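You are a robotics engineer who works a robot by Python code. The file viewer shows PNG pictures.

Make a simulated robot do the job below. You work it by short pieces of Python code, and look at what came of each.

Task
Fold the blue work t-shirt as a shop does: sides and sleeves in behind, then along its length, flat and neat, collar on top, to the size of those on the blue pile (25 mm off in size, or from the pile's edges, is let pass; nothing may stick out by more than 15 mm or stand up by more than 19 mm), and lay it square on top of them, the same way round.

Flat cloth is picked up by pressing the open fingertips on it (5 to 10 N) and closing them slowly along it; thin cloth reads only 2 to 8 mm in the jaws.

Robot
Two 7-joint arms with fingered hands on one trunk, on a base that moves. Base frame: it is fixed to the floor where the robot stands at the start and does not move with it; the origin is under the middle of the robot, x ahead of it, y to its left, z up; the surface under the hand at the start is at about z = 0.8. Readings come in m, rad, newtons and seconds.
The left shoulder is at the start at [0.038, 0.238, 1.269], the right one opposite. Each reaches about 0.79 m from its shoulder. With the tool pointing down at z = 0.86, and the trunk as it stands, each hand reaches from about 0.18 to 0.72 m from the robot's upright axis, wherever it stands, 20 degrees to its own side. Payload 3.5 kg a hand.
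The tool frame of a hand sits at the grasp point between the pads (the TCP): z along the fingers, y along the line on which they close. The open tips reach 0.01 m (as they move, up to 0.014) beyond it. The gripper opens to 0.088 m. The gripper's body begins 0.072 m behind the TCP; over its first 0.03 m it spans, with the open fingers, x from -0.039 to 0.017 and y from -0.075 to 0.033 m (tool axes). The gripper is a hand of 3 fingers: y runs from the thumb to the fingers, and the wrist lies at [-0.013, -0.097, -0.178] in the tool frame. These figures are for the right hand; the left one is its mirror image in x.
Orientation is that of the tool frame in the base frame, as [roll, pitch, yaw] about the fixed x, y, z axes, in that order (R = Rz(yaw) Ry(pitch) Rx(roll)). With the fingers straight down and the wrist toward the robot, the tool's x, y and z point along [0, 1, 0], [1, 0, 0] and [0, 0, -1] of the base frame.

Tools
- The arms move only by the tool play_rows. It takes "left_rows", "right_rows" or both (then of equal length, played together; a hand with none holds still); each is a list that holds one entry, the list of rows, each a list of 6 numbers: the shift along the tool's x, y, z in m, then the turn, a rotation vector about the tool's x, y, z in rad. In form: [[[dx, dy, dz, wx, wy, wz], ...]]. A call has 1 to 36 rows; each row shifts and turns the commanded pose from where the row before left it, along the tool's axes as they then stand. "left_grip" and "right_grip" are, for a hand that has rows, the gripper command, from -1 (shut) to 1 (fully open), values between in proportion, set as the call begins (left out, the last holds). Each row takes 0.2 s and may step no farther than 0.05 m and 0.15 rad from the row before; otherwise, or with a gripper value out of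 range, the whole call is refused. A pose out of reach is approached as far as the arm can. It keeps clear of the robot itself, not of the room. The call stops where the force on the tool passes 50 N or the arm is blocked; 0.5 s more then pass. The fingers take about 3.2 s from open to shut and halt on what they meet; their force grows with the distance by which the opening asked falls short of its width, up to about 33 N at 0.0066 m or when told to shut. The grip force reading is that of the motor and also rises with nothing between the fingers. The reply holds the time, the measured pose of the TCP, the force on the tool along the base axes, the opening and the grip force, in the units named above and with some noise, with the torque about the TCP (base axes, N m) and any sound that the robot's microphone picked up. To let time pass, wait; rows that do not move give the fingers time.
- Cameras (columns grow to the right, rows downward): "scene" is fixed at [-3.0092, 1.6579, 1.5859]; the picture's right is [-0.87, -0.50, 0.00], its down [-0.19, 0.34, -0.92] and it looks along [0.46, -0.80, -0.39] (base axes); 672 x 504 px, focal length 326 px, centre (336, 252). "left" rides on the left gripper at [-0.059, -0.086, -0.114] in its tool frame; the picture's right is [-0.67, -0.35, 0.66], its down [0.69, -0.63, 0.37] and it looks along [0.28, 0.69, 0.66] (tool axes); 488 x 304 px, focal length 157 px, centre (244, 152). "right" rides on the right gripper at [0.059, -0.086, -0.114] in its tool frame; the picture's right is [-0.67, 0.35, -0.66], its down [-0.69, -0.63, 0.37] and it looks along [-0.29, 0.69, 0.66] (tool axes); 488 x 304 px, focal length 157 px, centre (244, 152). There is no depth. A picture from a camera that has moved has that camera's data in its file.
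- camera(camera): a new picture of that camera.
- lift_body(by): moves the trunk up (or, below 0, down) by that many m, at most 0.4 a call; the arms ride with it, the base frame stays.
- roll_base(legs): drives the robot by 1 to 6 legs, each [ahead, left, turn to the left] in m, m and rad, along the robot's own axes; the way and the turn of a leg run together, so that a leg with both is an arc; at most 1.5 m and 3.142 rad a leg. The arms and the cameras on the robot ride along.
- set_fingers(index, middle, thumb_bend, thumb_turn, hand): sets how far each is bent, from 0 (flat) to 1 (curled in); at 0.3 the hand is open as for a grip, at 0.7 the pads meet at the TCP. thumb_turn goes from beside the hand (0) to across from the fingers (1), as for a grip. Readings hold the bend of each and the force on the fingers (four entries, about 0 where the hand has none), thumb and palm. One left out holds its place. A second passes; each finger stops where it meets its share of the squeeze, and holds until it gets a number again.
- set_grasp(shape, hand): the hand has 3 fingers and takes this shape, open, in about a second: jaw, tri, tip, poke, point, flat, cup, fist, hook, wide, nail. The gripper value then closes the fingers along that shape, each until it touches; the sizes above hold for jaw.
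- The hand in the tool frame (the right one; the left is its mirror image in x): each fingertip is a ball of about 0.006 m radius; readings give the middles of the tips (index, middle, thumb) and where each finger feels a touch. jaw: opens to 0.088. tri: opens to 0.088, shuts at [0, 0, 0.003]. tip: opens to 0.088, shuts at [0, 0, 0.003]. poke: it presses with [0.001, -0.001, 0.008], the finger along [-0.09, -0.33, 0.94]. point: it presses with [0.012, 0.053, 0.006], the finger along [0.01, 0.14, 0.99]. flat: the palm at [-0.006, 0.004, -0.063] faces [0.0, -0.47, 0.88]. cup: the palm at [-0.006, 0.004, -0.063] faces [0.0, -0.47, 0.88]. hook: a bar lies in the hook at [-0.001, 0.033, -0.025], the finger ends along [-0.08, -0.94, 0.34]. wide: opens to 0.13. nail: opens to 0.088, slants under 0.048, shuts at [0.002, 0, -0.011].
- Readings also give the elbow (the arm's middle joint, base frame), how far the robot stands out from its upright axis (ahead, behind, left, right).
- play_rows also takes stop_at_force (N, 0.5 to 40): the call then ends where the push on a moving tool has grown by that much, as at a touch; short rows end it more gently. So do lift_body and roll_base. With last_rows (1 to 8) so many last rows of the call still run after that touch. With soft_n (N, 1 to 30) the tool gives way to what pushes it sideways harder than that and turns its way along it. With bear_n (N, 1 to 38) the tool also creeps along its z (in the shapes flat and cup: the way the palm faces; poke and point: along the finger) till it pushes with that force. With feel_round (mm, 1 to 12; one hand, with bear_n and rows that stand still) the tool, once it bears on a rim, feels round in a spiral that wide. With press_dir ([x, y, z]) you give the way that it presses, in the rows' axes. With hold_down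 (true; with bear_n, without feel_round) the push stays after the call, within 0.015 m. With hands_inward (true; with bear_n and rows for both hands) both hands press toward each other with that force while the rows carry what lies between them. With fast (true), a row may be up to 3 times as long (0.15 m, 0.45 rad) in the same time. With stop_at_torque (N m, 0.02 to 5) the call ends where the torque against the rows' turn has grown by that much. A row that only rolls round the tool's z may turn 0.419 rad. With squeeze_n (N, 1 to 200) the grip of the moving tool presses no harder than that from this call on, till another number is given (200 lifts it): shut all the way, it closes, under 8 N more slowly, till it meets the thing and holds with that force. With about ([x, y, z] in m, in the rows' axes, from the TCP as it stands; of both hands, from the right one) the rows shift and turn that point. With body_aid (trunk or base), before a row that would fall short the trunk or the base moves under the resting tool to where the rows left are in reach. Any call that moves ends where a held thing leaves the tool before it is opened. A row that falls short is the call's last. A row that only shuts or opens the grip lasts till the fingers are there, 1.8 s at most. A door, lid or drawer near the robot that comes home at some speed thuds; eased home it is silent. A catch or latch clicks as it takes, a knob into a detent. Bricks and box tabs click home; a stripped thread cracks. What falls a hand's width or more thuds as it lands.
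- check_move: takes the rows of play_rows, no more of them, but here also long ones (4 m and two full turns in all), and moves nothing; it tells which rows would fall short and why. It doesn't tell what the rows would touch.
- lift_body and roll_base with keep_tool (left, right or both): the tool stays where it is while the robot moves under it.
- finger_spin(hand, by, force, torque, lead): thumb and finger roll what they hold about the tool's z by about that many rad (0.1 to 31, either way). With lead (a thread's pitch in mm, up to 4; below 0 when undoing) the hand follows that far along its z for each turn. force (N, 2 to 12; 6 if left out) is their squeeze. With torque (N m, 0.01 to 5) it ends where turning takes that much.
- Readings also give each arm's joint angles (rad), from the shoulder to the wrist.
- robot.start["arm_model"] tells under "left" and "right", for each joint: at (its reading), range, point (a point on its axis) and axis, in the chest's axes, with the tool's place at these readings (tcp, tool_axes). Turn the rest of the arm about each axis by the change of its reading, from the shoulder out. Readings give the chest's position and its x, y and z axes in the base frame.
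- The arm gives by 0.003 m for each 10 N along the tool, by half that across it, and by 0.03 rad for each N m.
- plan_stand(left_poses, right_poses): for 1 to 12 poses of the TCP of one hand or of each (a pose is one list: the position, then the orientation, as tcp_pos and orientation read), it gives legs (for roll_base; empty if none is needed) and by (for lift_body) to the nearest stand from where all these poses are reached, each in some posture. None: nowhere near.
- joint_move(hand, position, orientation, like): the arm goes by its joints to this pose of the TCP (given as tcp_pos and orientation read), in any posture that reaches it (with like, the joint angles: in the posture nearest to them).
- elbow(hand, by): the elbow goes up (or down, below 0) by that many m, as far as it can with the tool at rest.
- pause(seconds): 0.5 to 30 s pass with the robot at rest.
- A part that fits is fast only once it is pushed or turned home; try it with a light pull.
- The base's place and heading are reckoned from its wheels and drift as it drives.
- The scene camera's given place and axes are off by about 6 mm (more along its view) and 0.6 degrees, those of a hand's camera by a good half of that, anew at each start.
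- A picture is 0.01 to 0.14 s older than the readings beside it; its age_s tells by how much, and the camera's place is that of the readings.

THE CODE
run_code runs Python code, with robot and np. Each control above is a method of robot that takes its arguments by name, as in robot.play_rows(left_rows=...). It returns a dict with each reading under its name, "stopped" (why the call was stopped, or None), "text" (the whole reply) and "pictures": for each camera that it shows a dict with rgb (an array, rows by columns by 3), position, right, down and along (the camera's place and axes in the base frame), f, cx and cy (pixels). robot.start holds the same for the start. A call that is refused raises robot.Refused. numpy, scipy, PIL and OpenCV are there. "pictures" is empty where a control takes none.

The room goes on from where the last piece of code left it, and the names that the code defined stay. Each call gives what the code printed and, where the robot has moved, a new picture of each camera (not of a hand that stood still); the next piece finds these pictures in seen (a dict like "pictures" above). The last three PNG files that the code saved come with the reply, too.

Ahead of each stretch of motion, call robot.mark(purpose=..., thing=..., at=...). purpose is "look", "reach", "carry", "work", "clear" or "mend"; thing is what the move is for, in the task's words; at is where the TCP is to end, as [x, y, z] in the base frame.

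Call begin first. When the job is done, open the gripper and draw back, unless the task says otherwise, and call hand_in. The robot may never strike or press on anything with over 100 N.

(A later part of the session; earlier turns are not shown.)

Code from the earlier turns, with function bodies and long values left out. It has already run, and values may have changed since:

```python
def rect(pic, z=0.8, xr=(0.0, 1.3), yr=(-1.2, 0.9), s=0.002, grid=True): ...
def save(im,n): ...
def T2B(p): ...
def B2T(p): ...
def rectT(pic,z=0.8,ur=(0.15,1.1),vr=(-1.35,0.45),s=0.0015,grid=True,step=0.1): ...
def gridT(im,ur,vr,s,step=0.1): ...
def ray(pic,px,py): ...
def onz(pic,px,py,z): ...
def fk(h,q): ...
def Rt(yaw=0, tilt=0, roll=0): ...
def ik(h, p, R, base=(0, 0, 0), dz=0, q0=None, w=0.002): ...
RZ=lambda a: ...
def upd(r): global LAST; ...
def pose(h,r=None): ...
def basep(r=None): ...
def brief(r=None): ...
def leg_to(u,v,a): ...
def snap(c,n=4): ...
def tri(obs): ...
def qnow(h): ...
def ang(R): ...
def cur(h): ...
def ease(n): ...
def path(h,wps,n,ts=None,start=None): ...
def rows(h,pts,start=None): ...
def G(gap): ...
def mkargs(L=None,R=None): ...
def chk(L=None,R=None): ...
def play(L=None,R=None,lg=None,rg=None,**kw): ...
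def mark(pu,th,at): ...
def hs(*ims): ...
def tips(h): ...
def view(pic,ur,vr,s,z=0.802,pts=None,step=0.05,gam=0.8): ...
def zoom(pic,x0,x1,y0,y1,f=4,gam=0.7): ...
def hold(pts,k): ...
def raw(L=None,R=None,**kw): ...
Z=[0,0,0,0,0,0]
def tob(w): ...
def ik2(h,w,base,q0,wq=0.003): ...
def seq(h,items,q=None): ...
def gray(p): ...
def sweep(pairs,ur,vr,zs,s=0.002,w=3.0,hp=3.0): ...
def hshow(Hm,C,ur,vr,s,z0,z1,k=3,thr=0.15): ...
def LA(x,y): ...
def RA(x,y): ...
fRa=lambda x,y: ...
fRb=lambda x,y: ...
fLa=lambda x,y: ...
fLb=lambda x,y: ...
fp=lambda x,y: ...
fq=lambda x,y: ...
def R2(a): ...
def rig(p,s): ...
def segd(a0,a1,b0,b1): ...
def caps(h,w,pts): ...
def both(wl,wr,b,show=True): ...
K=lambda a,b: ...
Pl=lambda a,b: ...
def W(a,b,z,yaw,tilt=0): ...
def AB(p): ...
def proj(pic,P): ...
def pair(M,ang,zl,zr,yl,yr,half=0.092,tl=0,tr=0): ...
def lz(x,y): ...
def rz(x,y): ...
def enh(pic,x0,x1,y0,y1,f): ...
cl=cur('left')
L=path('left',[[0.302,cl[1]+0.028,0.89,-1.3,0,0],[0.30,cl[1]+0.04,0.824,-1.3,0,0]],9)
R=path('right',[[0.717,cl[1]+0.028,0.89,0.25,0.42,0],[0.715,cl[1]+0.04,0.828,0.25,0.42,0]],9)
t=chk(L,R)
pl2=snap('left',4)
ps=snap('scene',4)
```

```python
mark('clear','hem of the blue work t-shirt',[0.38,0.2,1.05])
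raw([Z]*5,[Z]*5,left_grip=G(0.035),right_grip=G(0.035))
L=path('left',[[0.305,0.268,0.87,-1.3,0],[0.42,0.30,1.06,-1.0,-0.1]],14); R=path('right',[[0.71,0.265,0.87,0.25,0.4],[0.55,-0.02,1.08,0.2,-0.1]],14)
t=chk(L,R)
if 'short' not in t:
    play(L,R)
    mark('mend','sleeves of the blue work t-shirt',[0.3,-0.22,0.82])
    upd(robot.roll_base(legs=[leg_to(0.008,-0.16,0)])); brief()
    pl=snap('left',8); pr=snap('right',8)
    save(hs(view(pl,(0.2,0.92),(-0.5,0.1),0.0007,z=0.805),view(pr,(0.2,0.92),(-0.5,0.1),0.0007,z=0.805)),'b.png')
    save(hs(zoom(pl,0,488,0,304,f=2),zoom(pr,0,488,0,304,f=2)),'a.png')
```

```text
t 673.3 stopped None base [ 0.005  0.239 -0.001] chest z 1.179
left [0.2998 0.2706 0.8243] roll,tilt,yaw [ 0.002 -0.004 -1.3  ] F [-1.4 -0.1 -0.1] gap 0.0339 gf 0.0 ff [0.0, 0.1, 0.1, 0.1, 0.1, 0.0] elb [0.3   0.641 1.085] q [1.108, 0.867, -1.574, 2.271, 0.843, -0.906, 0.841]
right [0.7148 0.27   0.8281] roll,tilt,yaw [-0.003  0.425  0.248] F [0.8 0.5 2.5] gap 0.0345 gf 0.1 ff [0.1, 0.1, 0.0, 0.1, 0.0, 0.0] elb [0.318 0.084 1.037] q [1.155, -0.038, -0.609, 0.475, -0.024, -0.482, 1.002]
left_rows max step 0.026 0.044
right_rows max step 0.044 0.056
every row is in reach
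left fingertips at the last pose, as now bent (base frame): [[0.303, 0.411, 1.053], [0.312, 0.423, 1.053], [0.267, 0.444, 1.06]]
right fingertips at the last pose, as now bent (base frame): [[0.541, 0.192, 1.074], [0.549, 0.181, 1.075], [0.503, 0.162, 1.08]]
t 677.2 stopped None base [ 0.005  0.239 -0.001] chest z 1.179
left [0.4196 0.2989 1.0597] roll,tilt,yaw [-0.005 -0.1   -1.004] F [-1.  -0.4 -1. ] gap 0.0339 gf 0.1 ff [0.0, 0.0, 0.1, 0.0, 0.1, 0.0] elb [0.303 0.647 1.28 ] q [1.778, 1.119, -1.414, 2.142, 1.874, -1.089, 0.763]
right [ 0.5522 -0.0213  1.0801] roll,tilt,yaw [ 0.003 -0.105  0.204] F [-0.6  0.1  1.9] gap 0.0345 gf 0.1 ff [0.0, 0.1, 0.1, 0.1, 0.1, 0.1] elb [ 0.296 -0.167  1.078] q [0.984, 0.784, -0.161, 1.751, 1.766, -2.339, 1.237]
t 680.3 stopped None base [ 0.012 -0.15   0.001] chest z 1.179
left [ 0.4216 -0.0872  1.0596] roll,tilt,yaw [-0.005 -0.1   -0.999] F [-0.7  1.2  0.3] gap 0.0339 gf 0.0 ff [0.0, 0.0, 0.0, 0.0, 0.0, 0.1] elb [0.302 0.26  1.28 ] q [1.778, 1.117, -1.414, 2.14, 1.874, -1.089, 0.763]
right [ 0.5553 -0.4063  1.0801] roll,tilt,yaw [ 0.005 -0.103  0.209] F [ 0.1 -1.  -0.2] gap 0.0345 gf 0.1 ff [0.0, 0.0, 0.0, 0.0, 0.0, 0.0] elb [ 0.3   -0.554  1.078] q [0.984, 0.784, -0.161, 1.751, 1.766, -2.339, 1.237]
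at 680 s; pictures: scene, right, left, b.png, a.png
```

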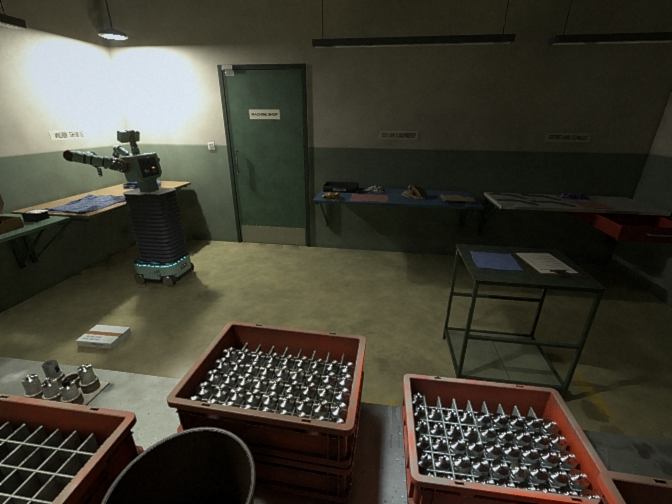

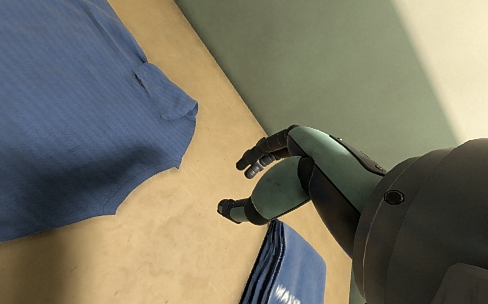

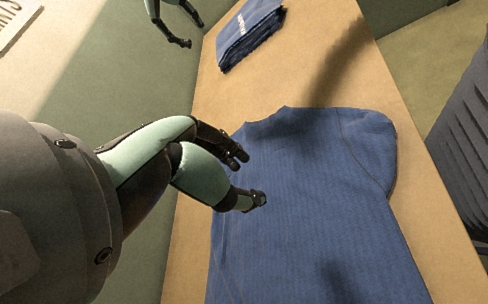

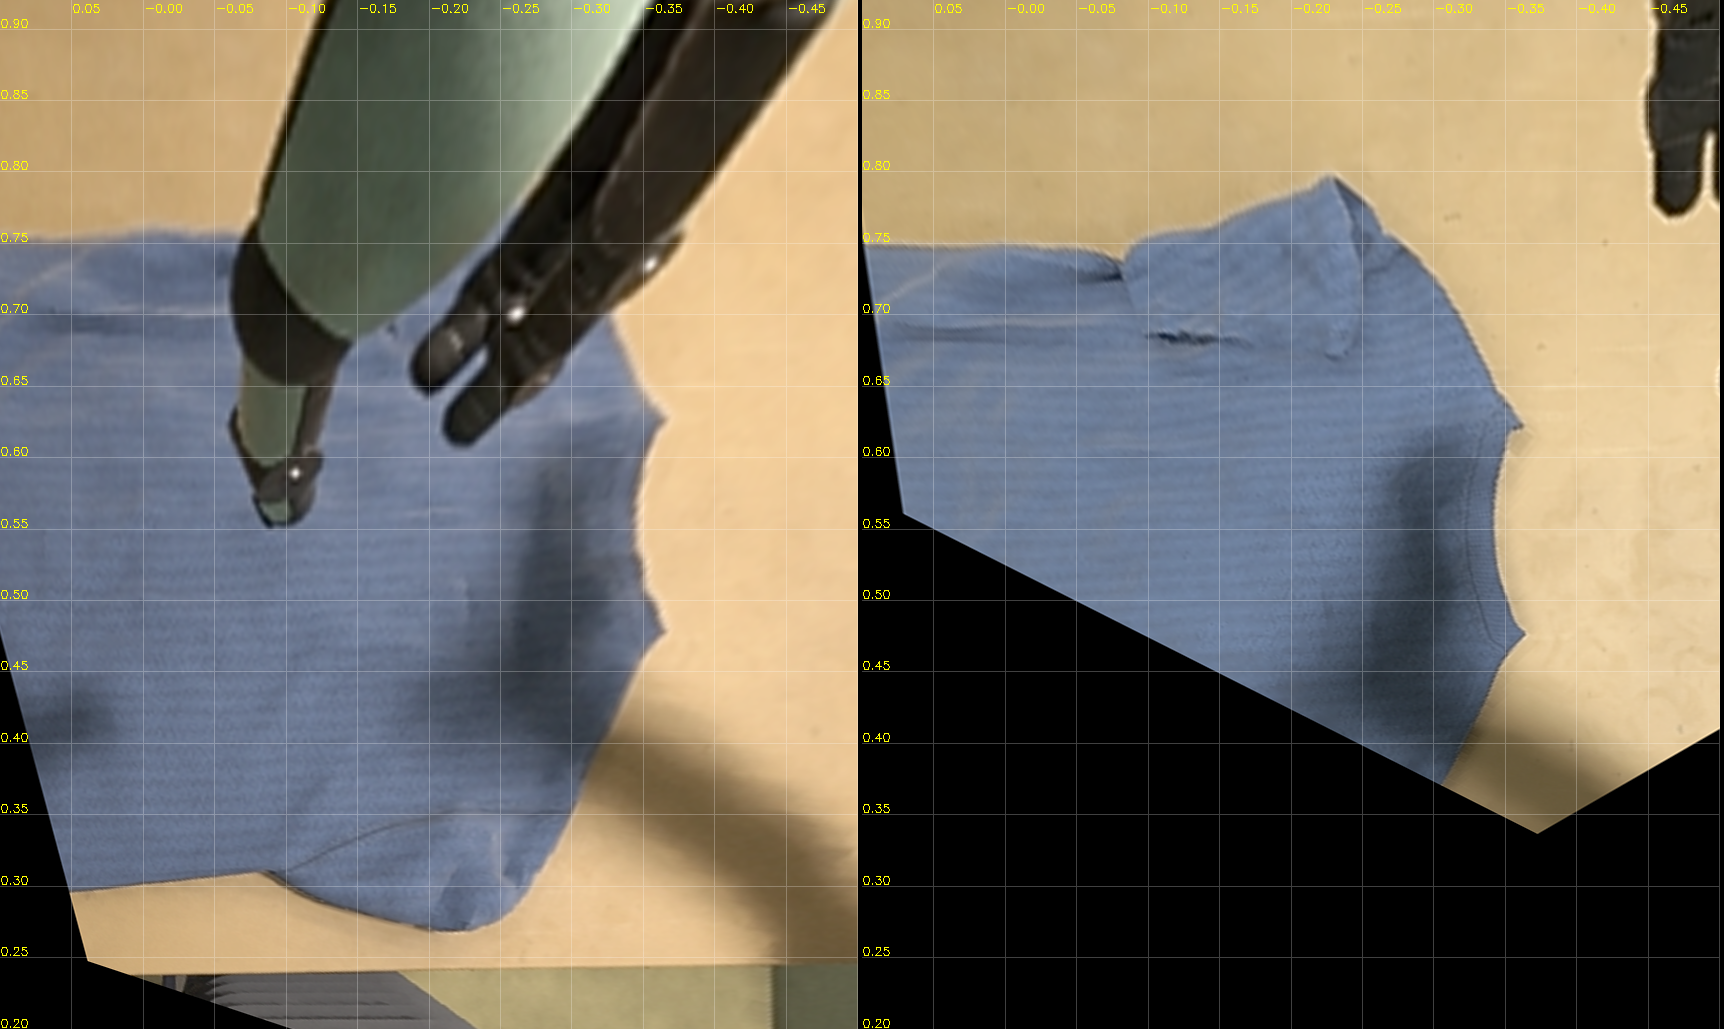

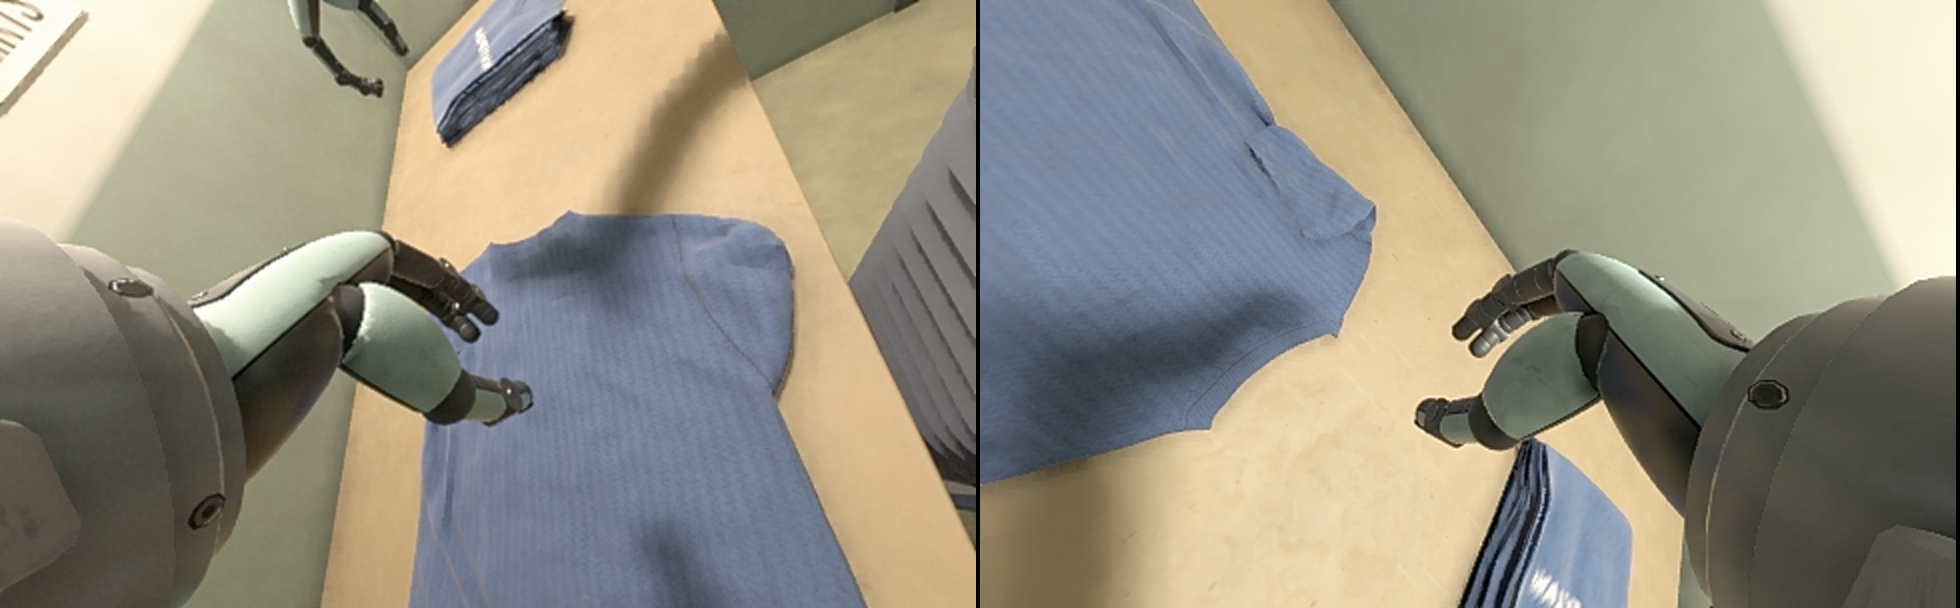

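```python
Pa_l,Pa_r=pl,pr
mark('reach','near side of the blue work t-shirt',[0.29,-0.21,0.815])
upd(robot.roll_base(legs=[leg_to(-0.07,0.03,0)])); brief()
Pb_l=snap('left',6); Pb_r=snap('right',6)
wl=[0.31,0.26,0.93,-0.3,0]; wr=[0.30,-0.21,0.93,0.2,0]
L=path('left',[wl],12); R=path('right',[wr],12)
t=chk(L,R)
if 'short' not in t:
    play(L,R)
    pl=snap('left',8); pr=snap('right',8)
    save(hs(view(pl,(0.2,0.85),(-0.15,0.35),0.0006,z=0.805,gam=0.6),view(pr,(0.2,0.85),(-0.4,0.1),0.0006,z=0.805,gam=0.6)),'b.png')
    save(view(Pb_r,(0.2,0.85),(-0.4,0.35),0.0006,z=0.805,gam=0.6),'c.png')
```

```text
t 682.5 stopped None base [-0.074  0.036  0.004] chest z 1.179
left [0.3376 0.1    1.0597] roll,tilt,yaw [-0.005 -0.098 -0.997] F [-1.4  1.3 -1.6] gap 0.0339 gf 0.0 ff [0.2, 0.0, 0.0, 0.0, 0.1, 0.0] elb [0.219 0.446 1.28 ] q [1.777, 1.117, -1.414, 2.138, 1.874, -1.089, 0.761]
right [ 0.4715 -0.2191  1.0804] roll,tilt,yaw [ 0.003 -0.103  0.209] F [ 1.5 -1.1  1.2] gap 0.0345 gf 0.0 ff [0.0, 0.0, 0.0, 0.0, 0.1, 0.0] elb [ 0.216 -0.368  1.078] q [0.984, 0.784, -0.161, 1.751, 1.766, -2.339, 1.236]
left_rows max step 0.024 0.08
right_rows max step 0.026 0.012
every row is in reach
left fingertips at the last pose, as now bent (base frame): [[0.222, 0.349, 0.926], [0.221, 0.364, 0.926], [0.173, 0.351, 0.928]]
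right fingertips at the last pose, as now bent (base frame): [[0.373, -0.074, 0.926], [0.38, -0.086, 0.927], [0.334, -0.104, 0.927]]
t 685.4 stopped None base [-0.073  0.036  0.004] chest z 1.1794
left [0.3099 0.2595 0.9295] roll,tilt,yaw [ 0.002 -0.002 -0.3  ] F [-0.3 -1.   0.8] gap 0.0339 gf 0.0 ff [0.0, 0.0, 0.1, 0.0, 0.0, 0.1] elb [0.116 0.543 1.221] q [1.286, 1.517, -1.524, 2.475, 0.937, -1.079, 1.611]
right [ 0.3    -0.2102  0.9307] roll,tilt,yaw [-0.002  0.002  0.199] F [ 0.5 -0.5  1.4] gap 0.0345 gf 0.1 ff [0.1, 0.1, 0.0, 0.1, 0.1, 0.0] elb [ 0.024 -0.384  0.938] q [0.169, 0.653, -0.037, 2.48, 1.302, -2.096, 1.138]
at 685 s; pictures: scene, right, left, b.png, c.png
```

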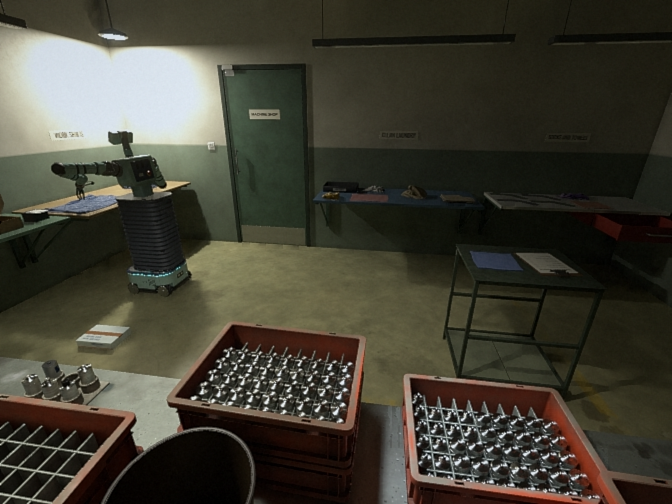

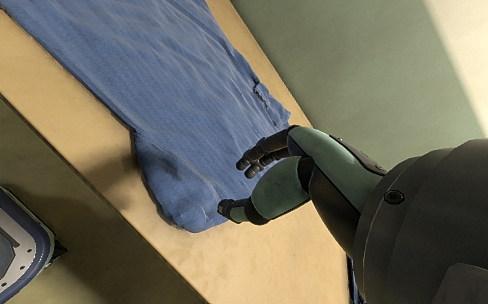

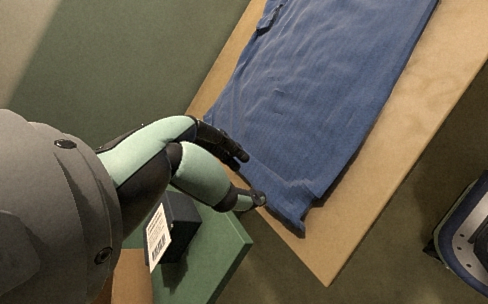

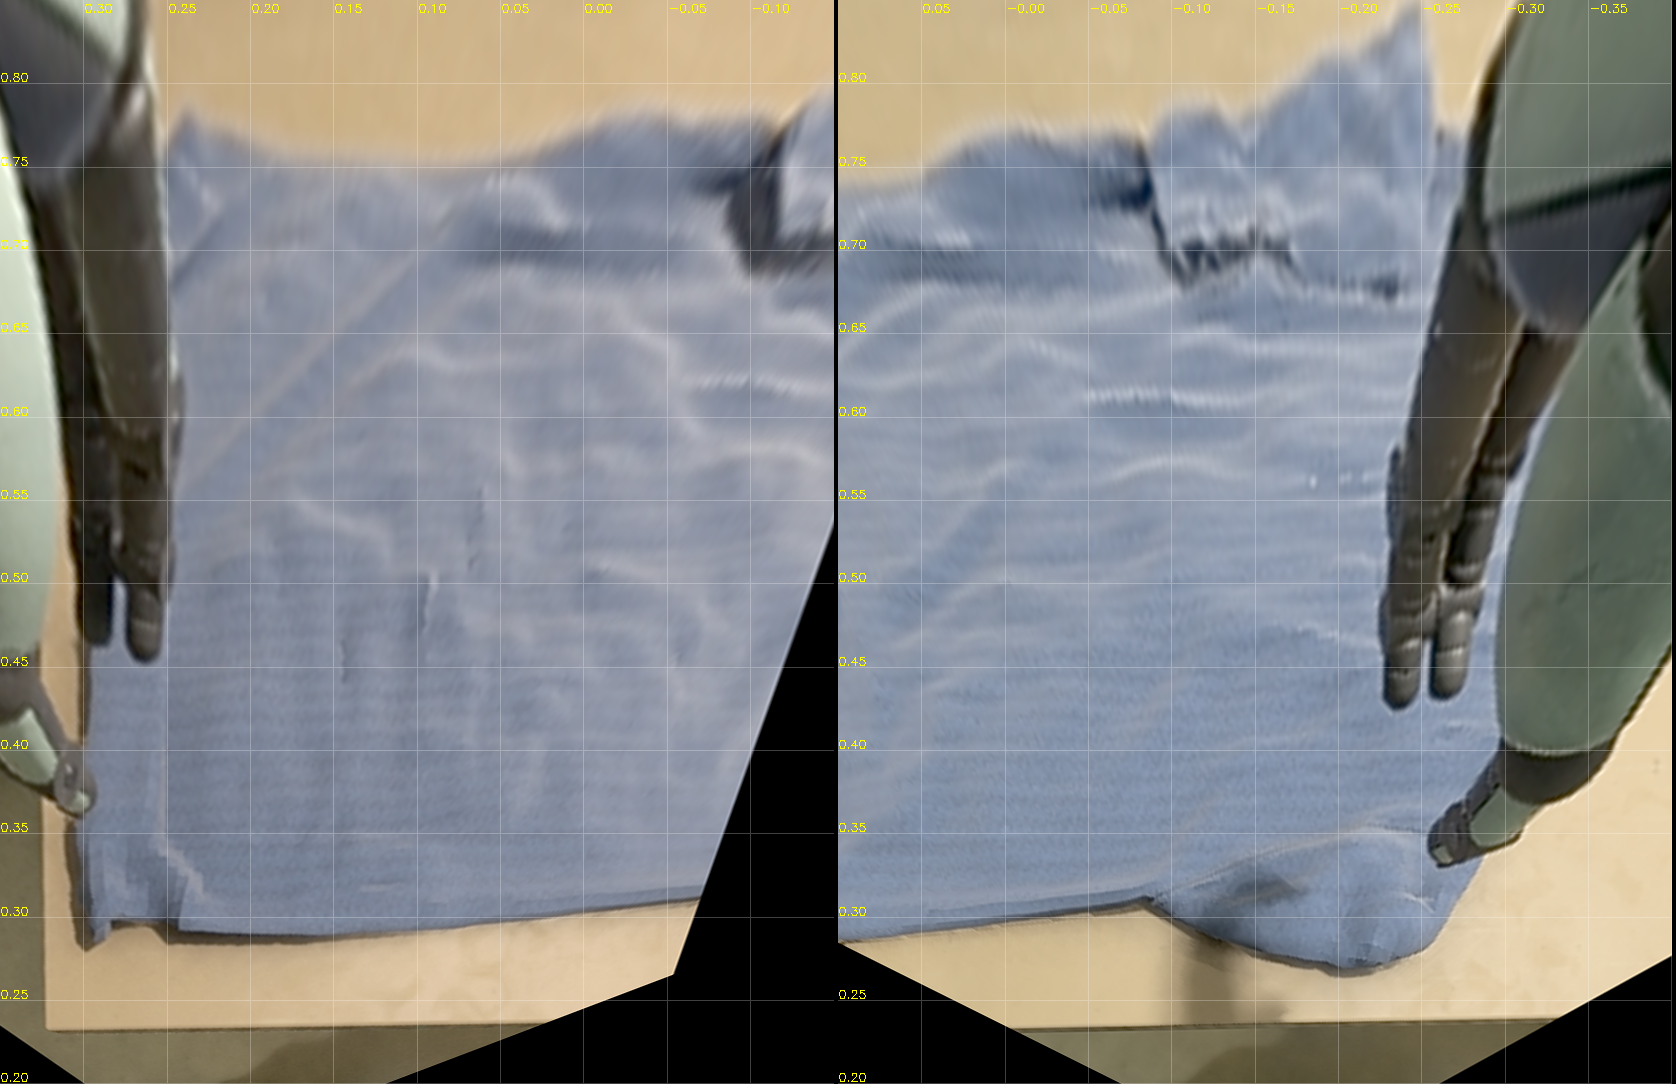

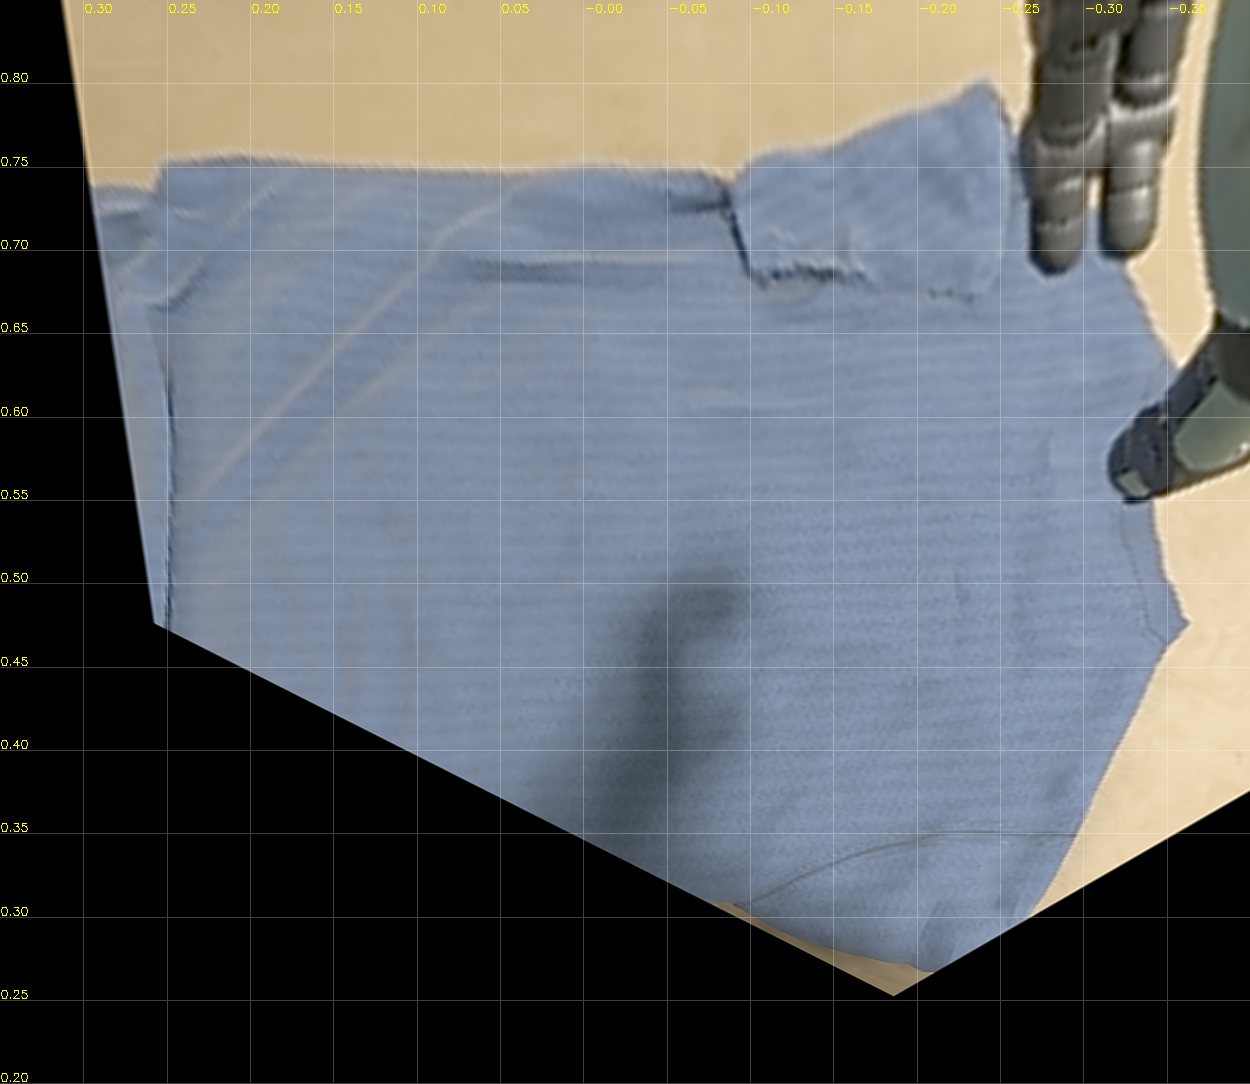

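```python
pl=snap('left',16); pr=snap('right',12)
save(hs(zoom(pl,225,345,140,250,f=8,gam=0.5),zoom(pr,115,245,115,245,f=7,gam=0.6)),'a.png')
save(hs(enh(pl,225,345,140,250,8),view(pl,(0.26,0.42),(0.18,0.33),0.0002,z=0.806,gam=0.5,step=0.02)),'b.png')
```

```text
at 685 s; pictures: a.png, b.png
```

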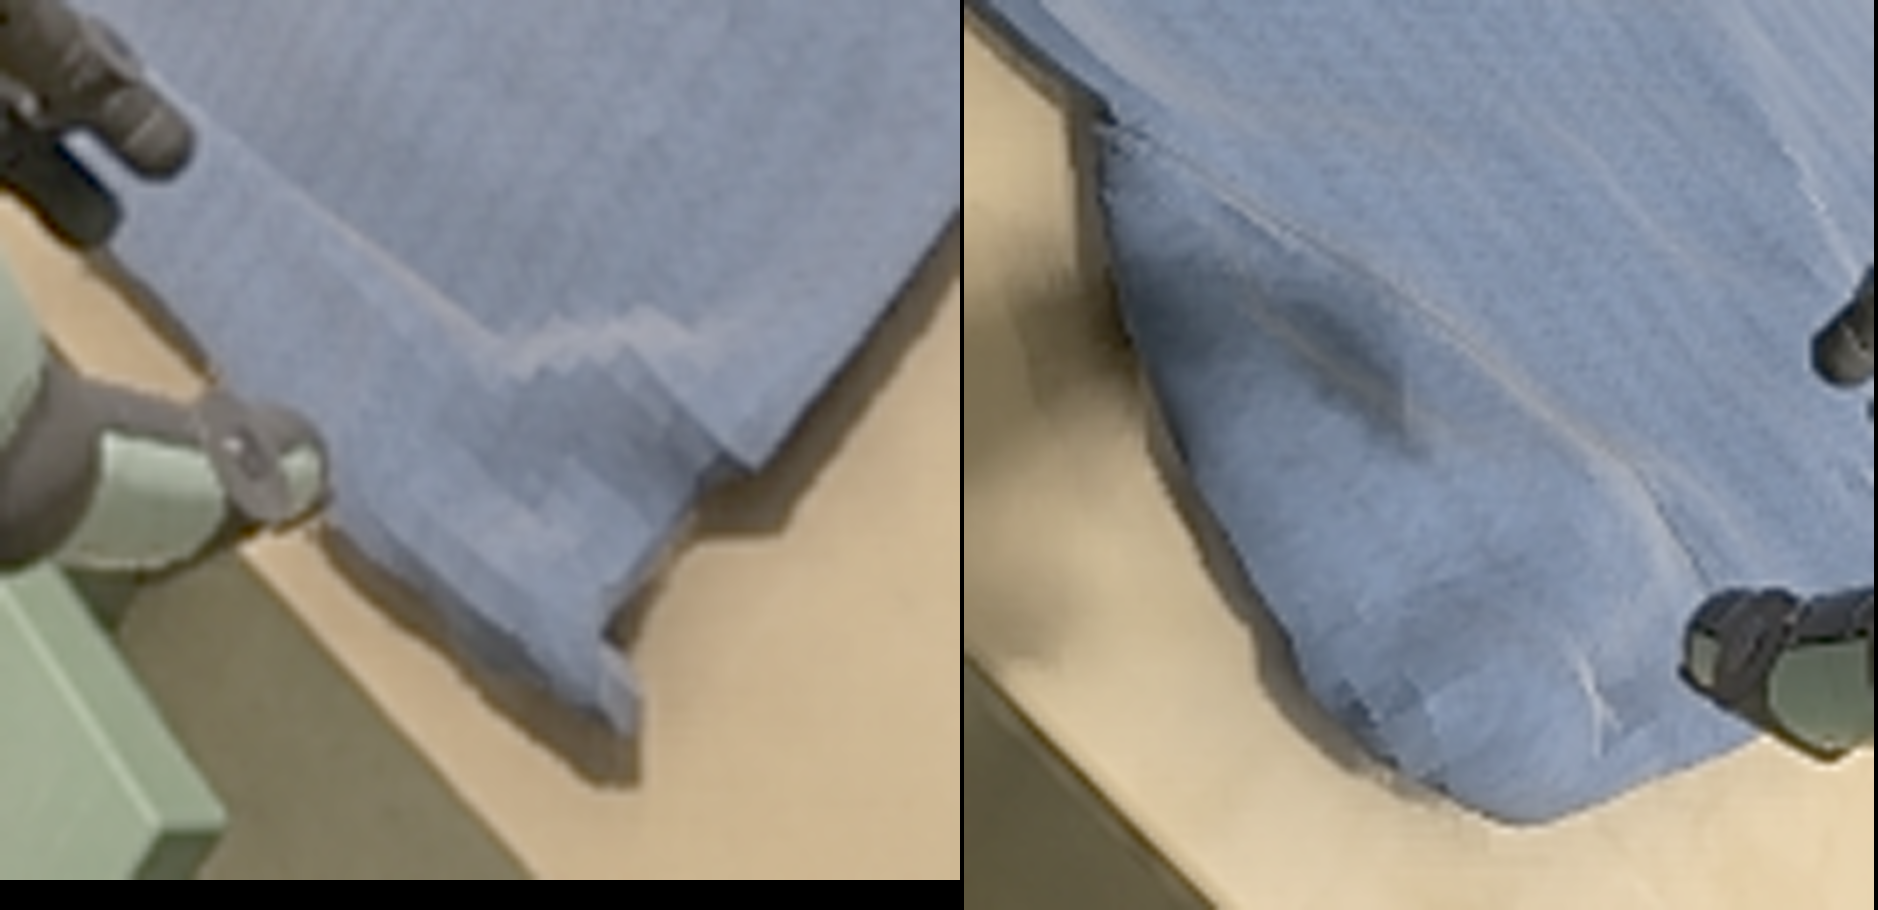

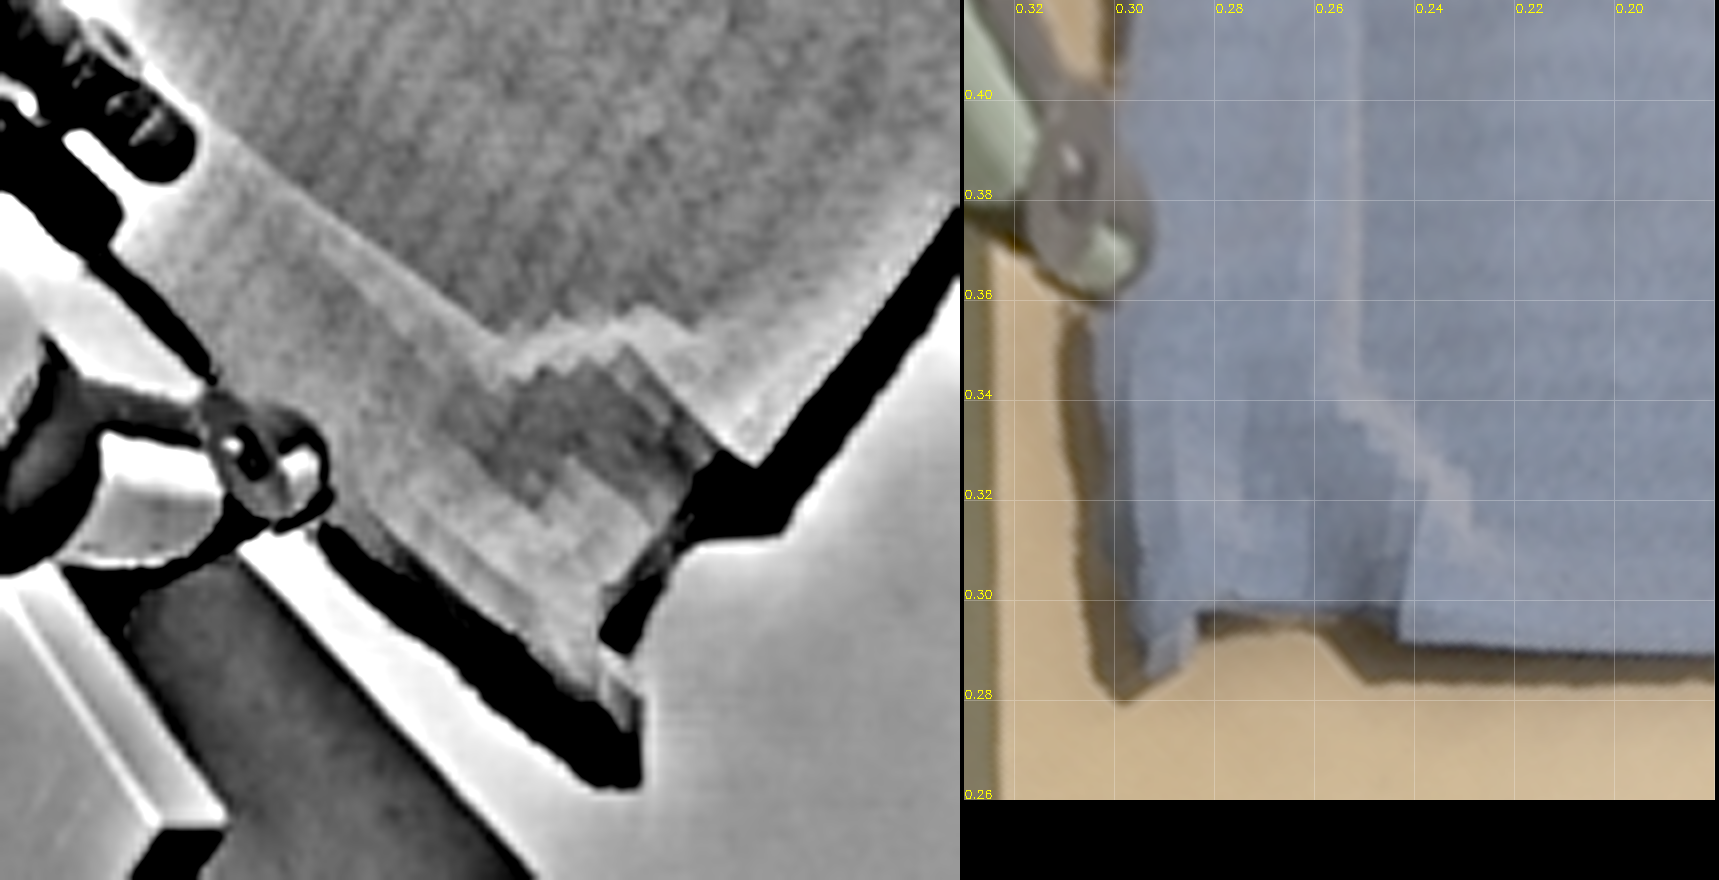

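```python
mark('mend','hem of the blue work t-shirt',[0.385,0.34,0.817])
L=path('left',[[0.375,0.222,0.86,-0.1,0],[0.382,0.228,0.8165,0,0]],9); R=path('right',[[0.30,-0.228,0.87,0.1,0]],9)
L2=path('left',[[0.382,0.345,0.8175,0,0]],8,start=L[-1])
L3=path('left',[[0.40,0.34,0.86,-0.05,0],[0.54,0.245,0.875,-0.05,0]],9,start=L2[-1])
LL=np.vstack([L,L2,L3]); RR=hold(R,17)
t=chk(LL,RR)
if 'short' not in t:
    play(LL,RR,lg=0.088,rg=0.03)
    pl=snap('left',8)
    save(hs(zoom(pl,150,400,80,304,f=4,gam=0.5),view(pl,(0.26,0.8),(0.1,0.4),0.0006,z=0.806,gam=0.5,pts=tips('left'))),'a.png')
```

```text
left_rows max step 0.034 0.045
right_rows max step 0.01 0.015
every row is in reach
left fingertips at the last pose, as now bent (base frame): [[0.443, 0.423, 0.872], [0.438, 0.438, 0.872], [0.395, 0.413, 0.874]]
right fingertips at the last pose, as now bent (base frame): [[0.381, -0.092, 0.865], [0.387, -0.105, 0.866], [0.339, -0.119, 0.866]]
t 691.7 stopped None base [-0.073  0.036  0.004] chest z 1.179
left [0.5399 0.2458 0.8758] roll,tilt,yaw [-0.    -0.002 -0.051] F [-1.   0.6 -2.2] gap 0.0821 gf 0.1 ff [0.1, 0.0, 0.0, 0.0, 0.1, 0.1] elb [0.241 0.435 1.17 ] q [1.414, 0.944, -1.583, 1.475, 1.18, -0.899, 1.382]
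right [ 0.2999 -0.2282  0.8692] roll,tilt,yaw [ 0.002 -0.006  0.103] F [0.8 2.1 2.1] gap 0.0302 gf 0.0 ff [0.0, 0.0, 0.0, 0.0, 0.1, 0.0] elb [-0.027 -0.362  0.918] q [0.01, 0.557, -0.056, 2.386, 1.0, -1.85, 0.939]
at 692 s; pictures: scene, right, left, a.png
```

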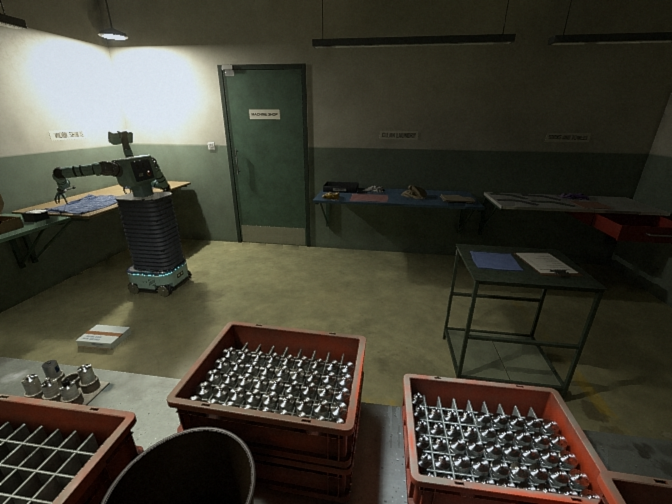

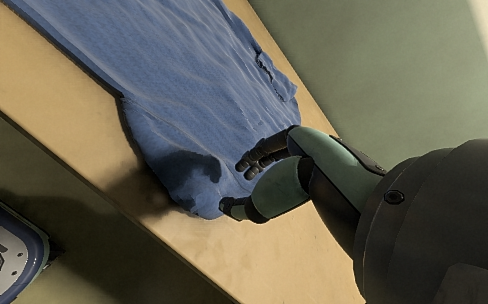

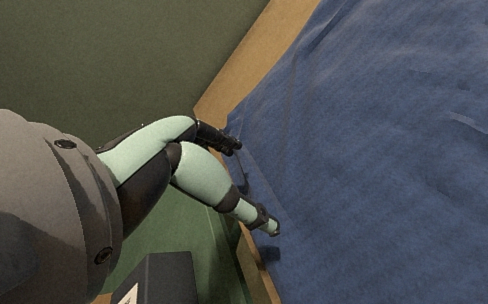

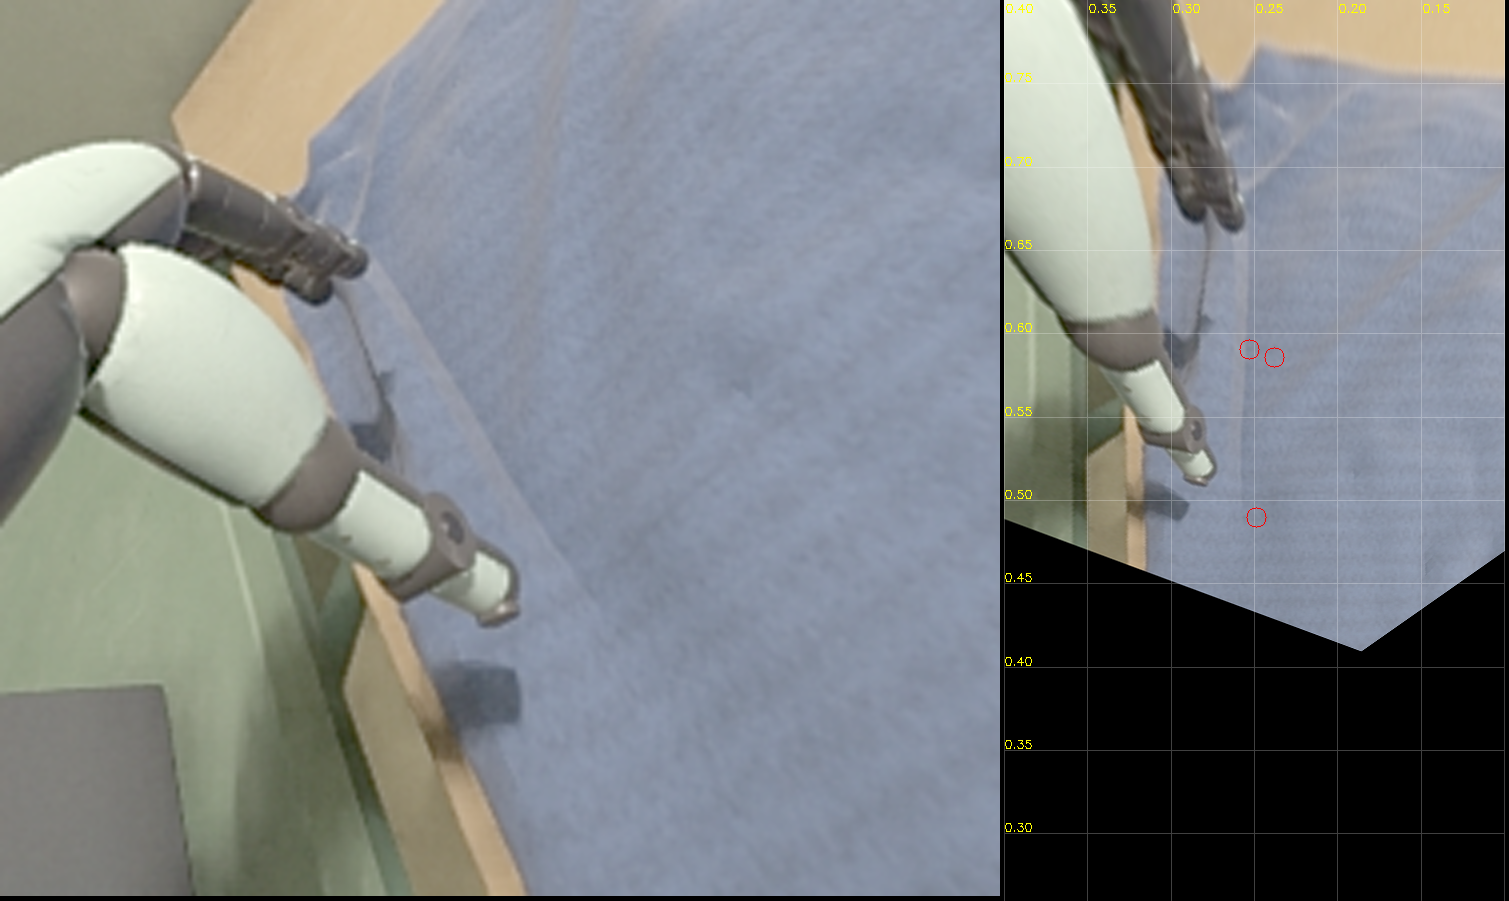

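```python
L=path('left',[[0.57,0.232,0.84,0,0.03],[0.575,0.236,0.8155,0,0.03]],5)
L2=path('left',[[0.575,0.34,0.8155,0,0.03]],8,start=L[-1])
L3=path('left',[[0.555,0.338,0.86,-0.05,0],[0.33,0.285,0.89,-0.15,0]],12,start=L2[-1])
LL=np.vstack([L,L2,L3])
t=chk(LL,None)
if 'short' not in t:
    play(LL[:13],None); mark('reach','near side of the blue work t-shirt',[0.32,0.28,0.813]); play(LL[13:],None,lg=0.03)
    pl=snap('left',8)
    save(hs(zoom(pl,150,400,40,304,f=4,gam=0.5),view(pl,(0.24,0.8),(0.0,0.4),0.0006,z=0.806,gam=0.5,pts=tips('left'))),'a.png')
```

```text
left_rows max step 0.033 0.026
every row is in reach
left fingertips at the last pose, as now bent (base frame): [[0.254, 0.388, 0.886], [0.255, 0.403, 0.885], [0.159, 0.372, 0.888]]
t 695.1 stopped None base [-0.073  0.036  0.004] chest z 1.1789
left [0.5758 0.3401 0.8152] roll,tilt,yaw [-0.002  0.035  0.002] F [-1.7 -0.2 -2.2] gap 0.0821 gf 0.0 ff [0.0, 0.0, 0.0, 0.0, 0.0, 0.0] elb [0.235 0.436 1.134] q [1.295, 0.908, -1.632, 1.124, 1.203, -0.571, 1.086]
right [ 0.3    -0.228   0.8692] roll,tilt,yaw [ 0.002 -0.006  0.103] F [1.6 1.2 0.4] gap 0.0302 gf 0.1 ff [0.0, 0.0, 0.0, 0.0, 0.0, 0.1] elb [-0.027 -0.362  0.918] q [0.01, 0.557, -0.056, 2.386, 1.0, -1.852, 0.939]
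t 698.0 stopped None base [-0.073  0.036  0.004] chest z 1.1794
left [0.3292 0.2848 0.8911] roll,tilt,yaw [ 0.002 -0.004 -0.152] F [-2.3  1.2  0.5] gap 0.0313 gf 0.1 ff [0.1, 0.0, 0.0, 0.0, 0.0, 0.0] elb [0.124 0.541 1.205] q [1.234, 1.466, -1.592, 2.363, 0.808, -1.08, 1.765]
right [ 0.2999 -0.2279  0.8693] roll,tilt,yaw [ 0.    -0.006  0.103] F [1.6 1.2 0.3] gap 0.0302 gf 0.1 ff [0.0, 0.0, 0.1, 0.1, 0.1, 0.0] elb [-0.026 -0.362  0.918] q [0.012, 0.557, -0.058, 2.381, 0.998, -1.848, 0.937]
at 698 s; pictures: scene, left, a.png
```

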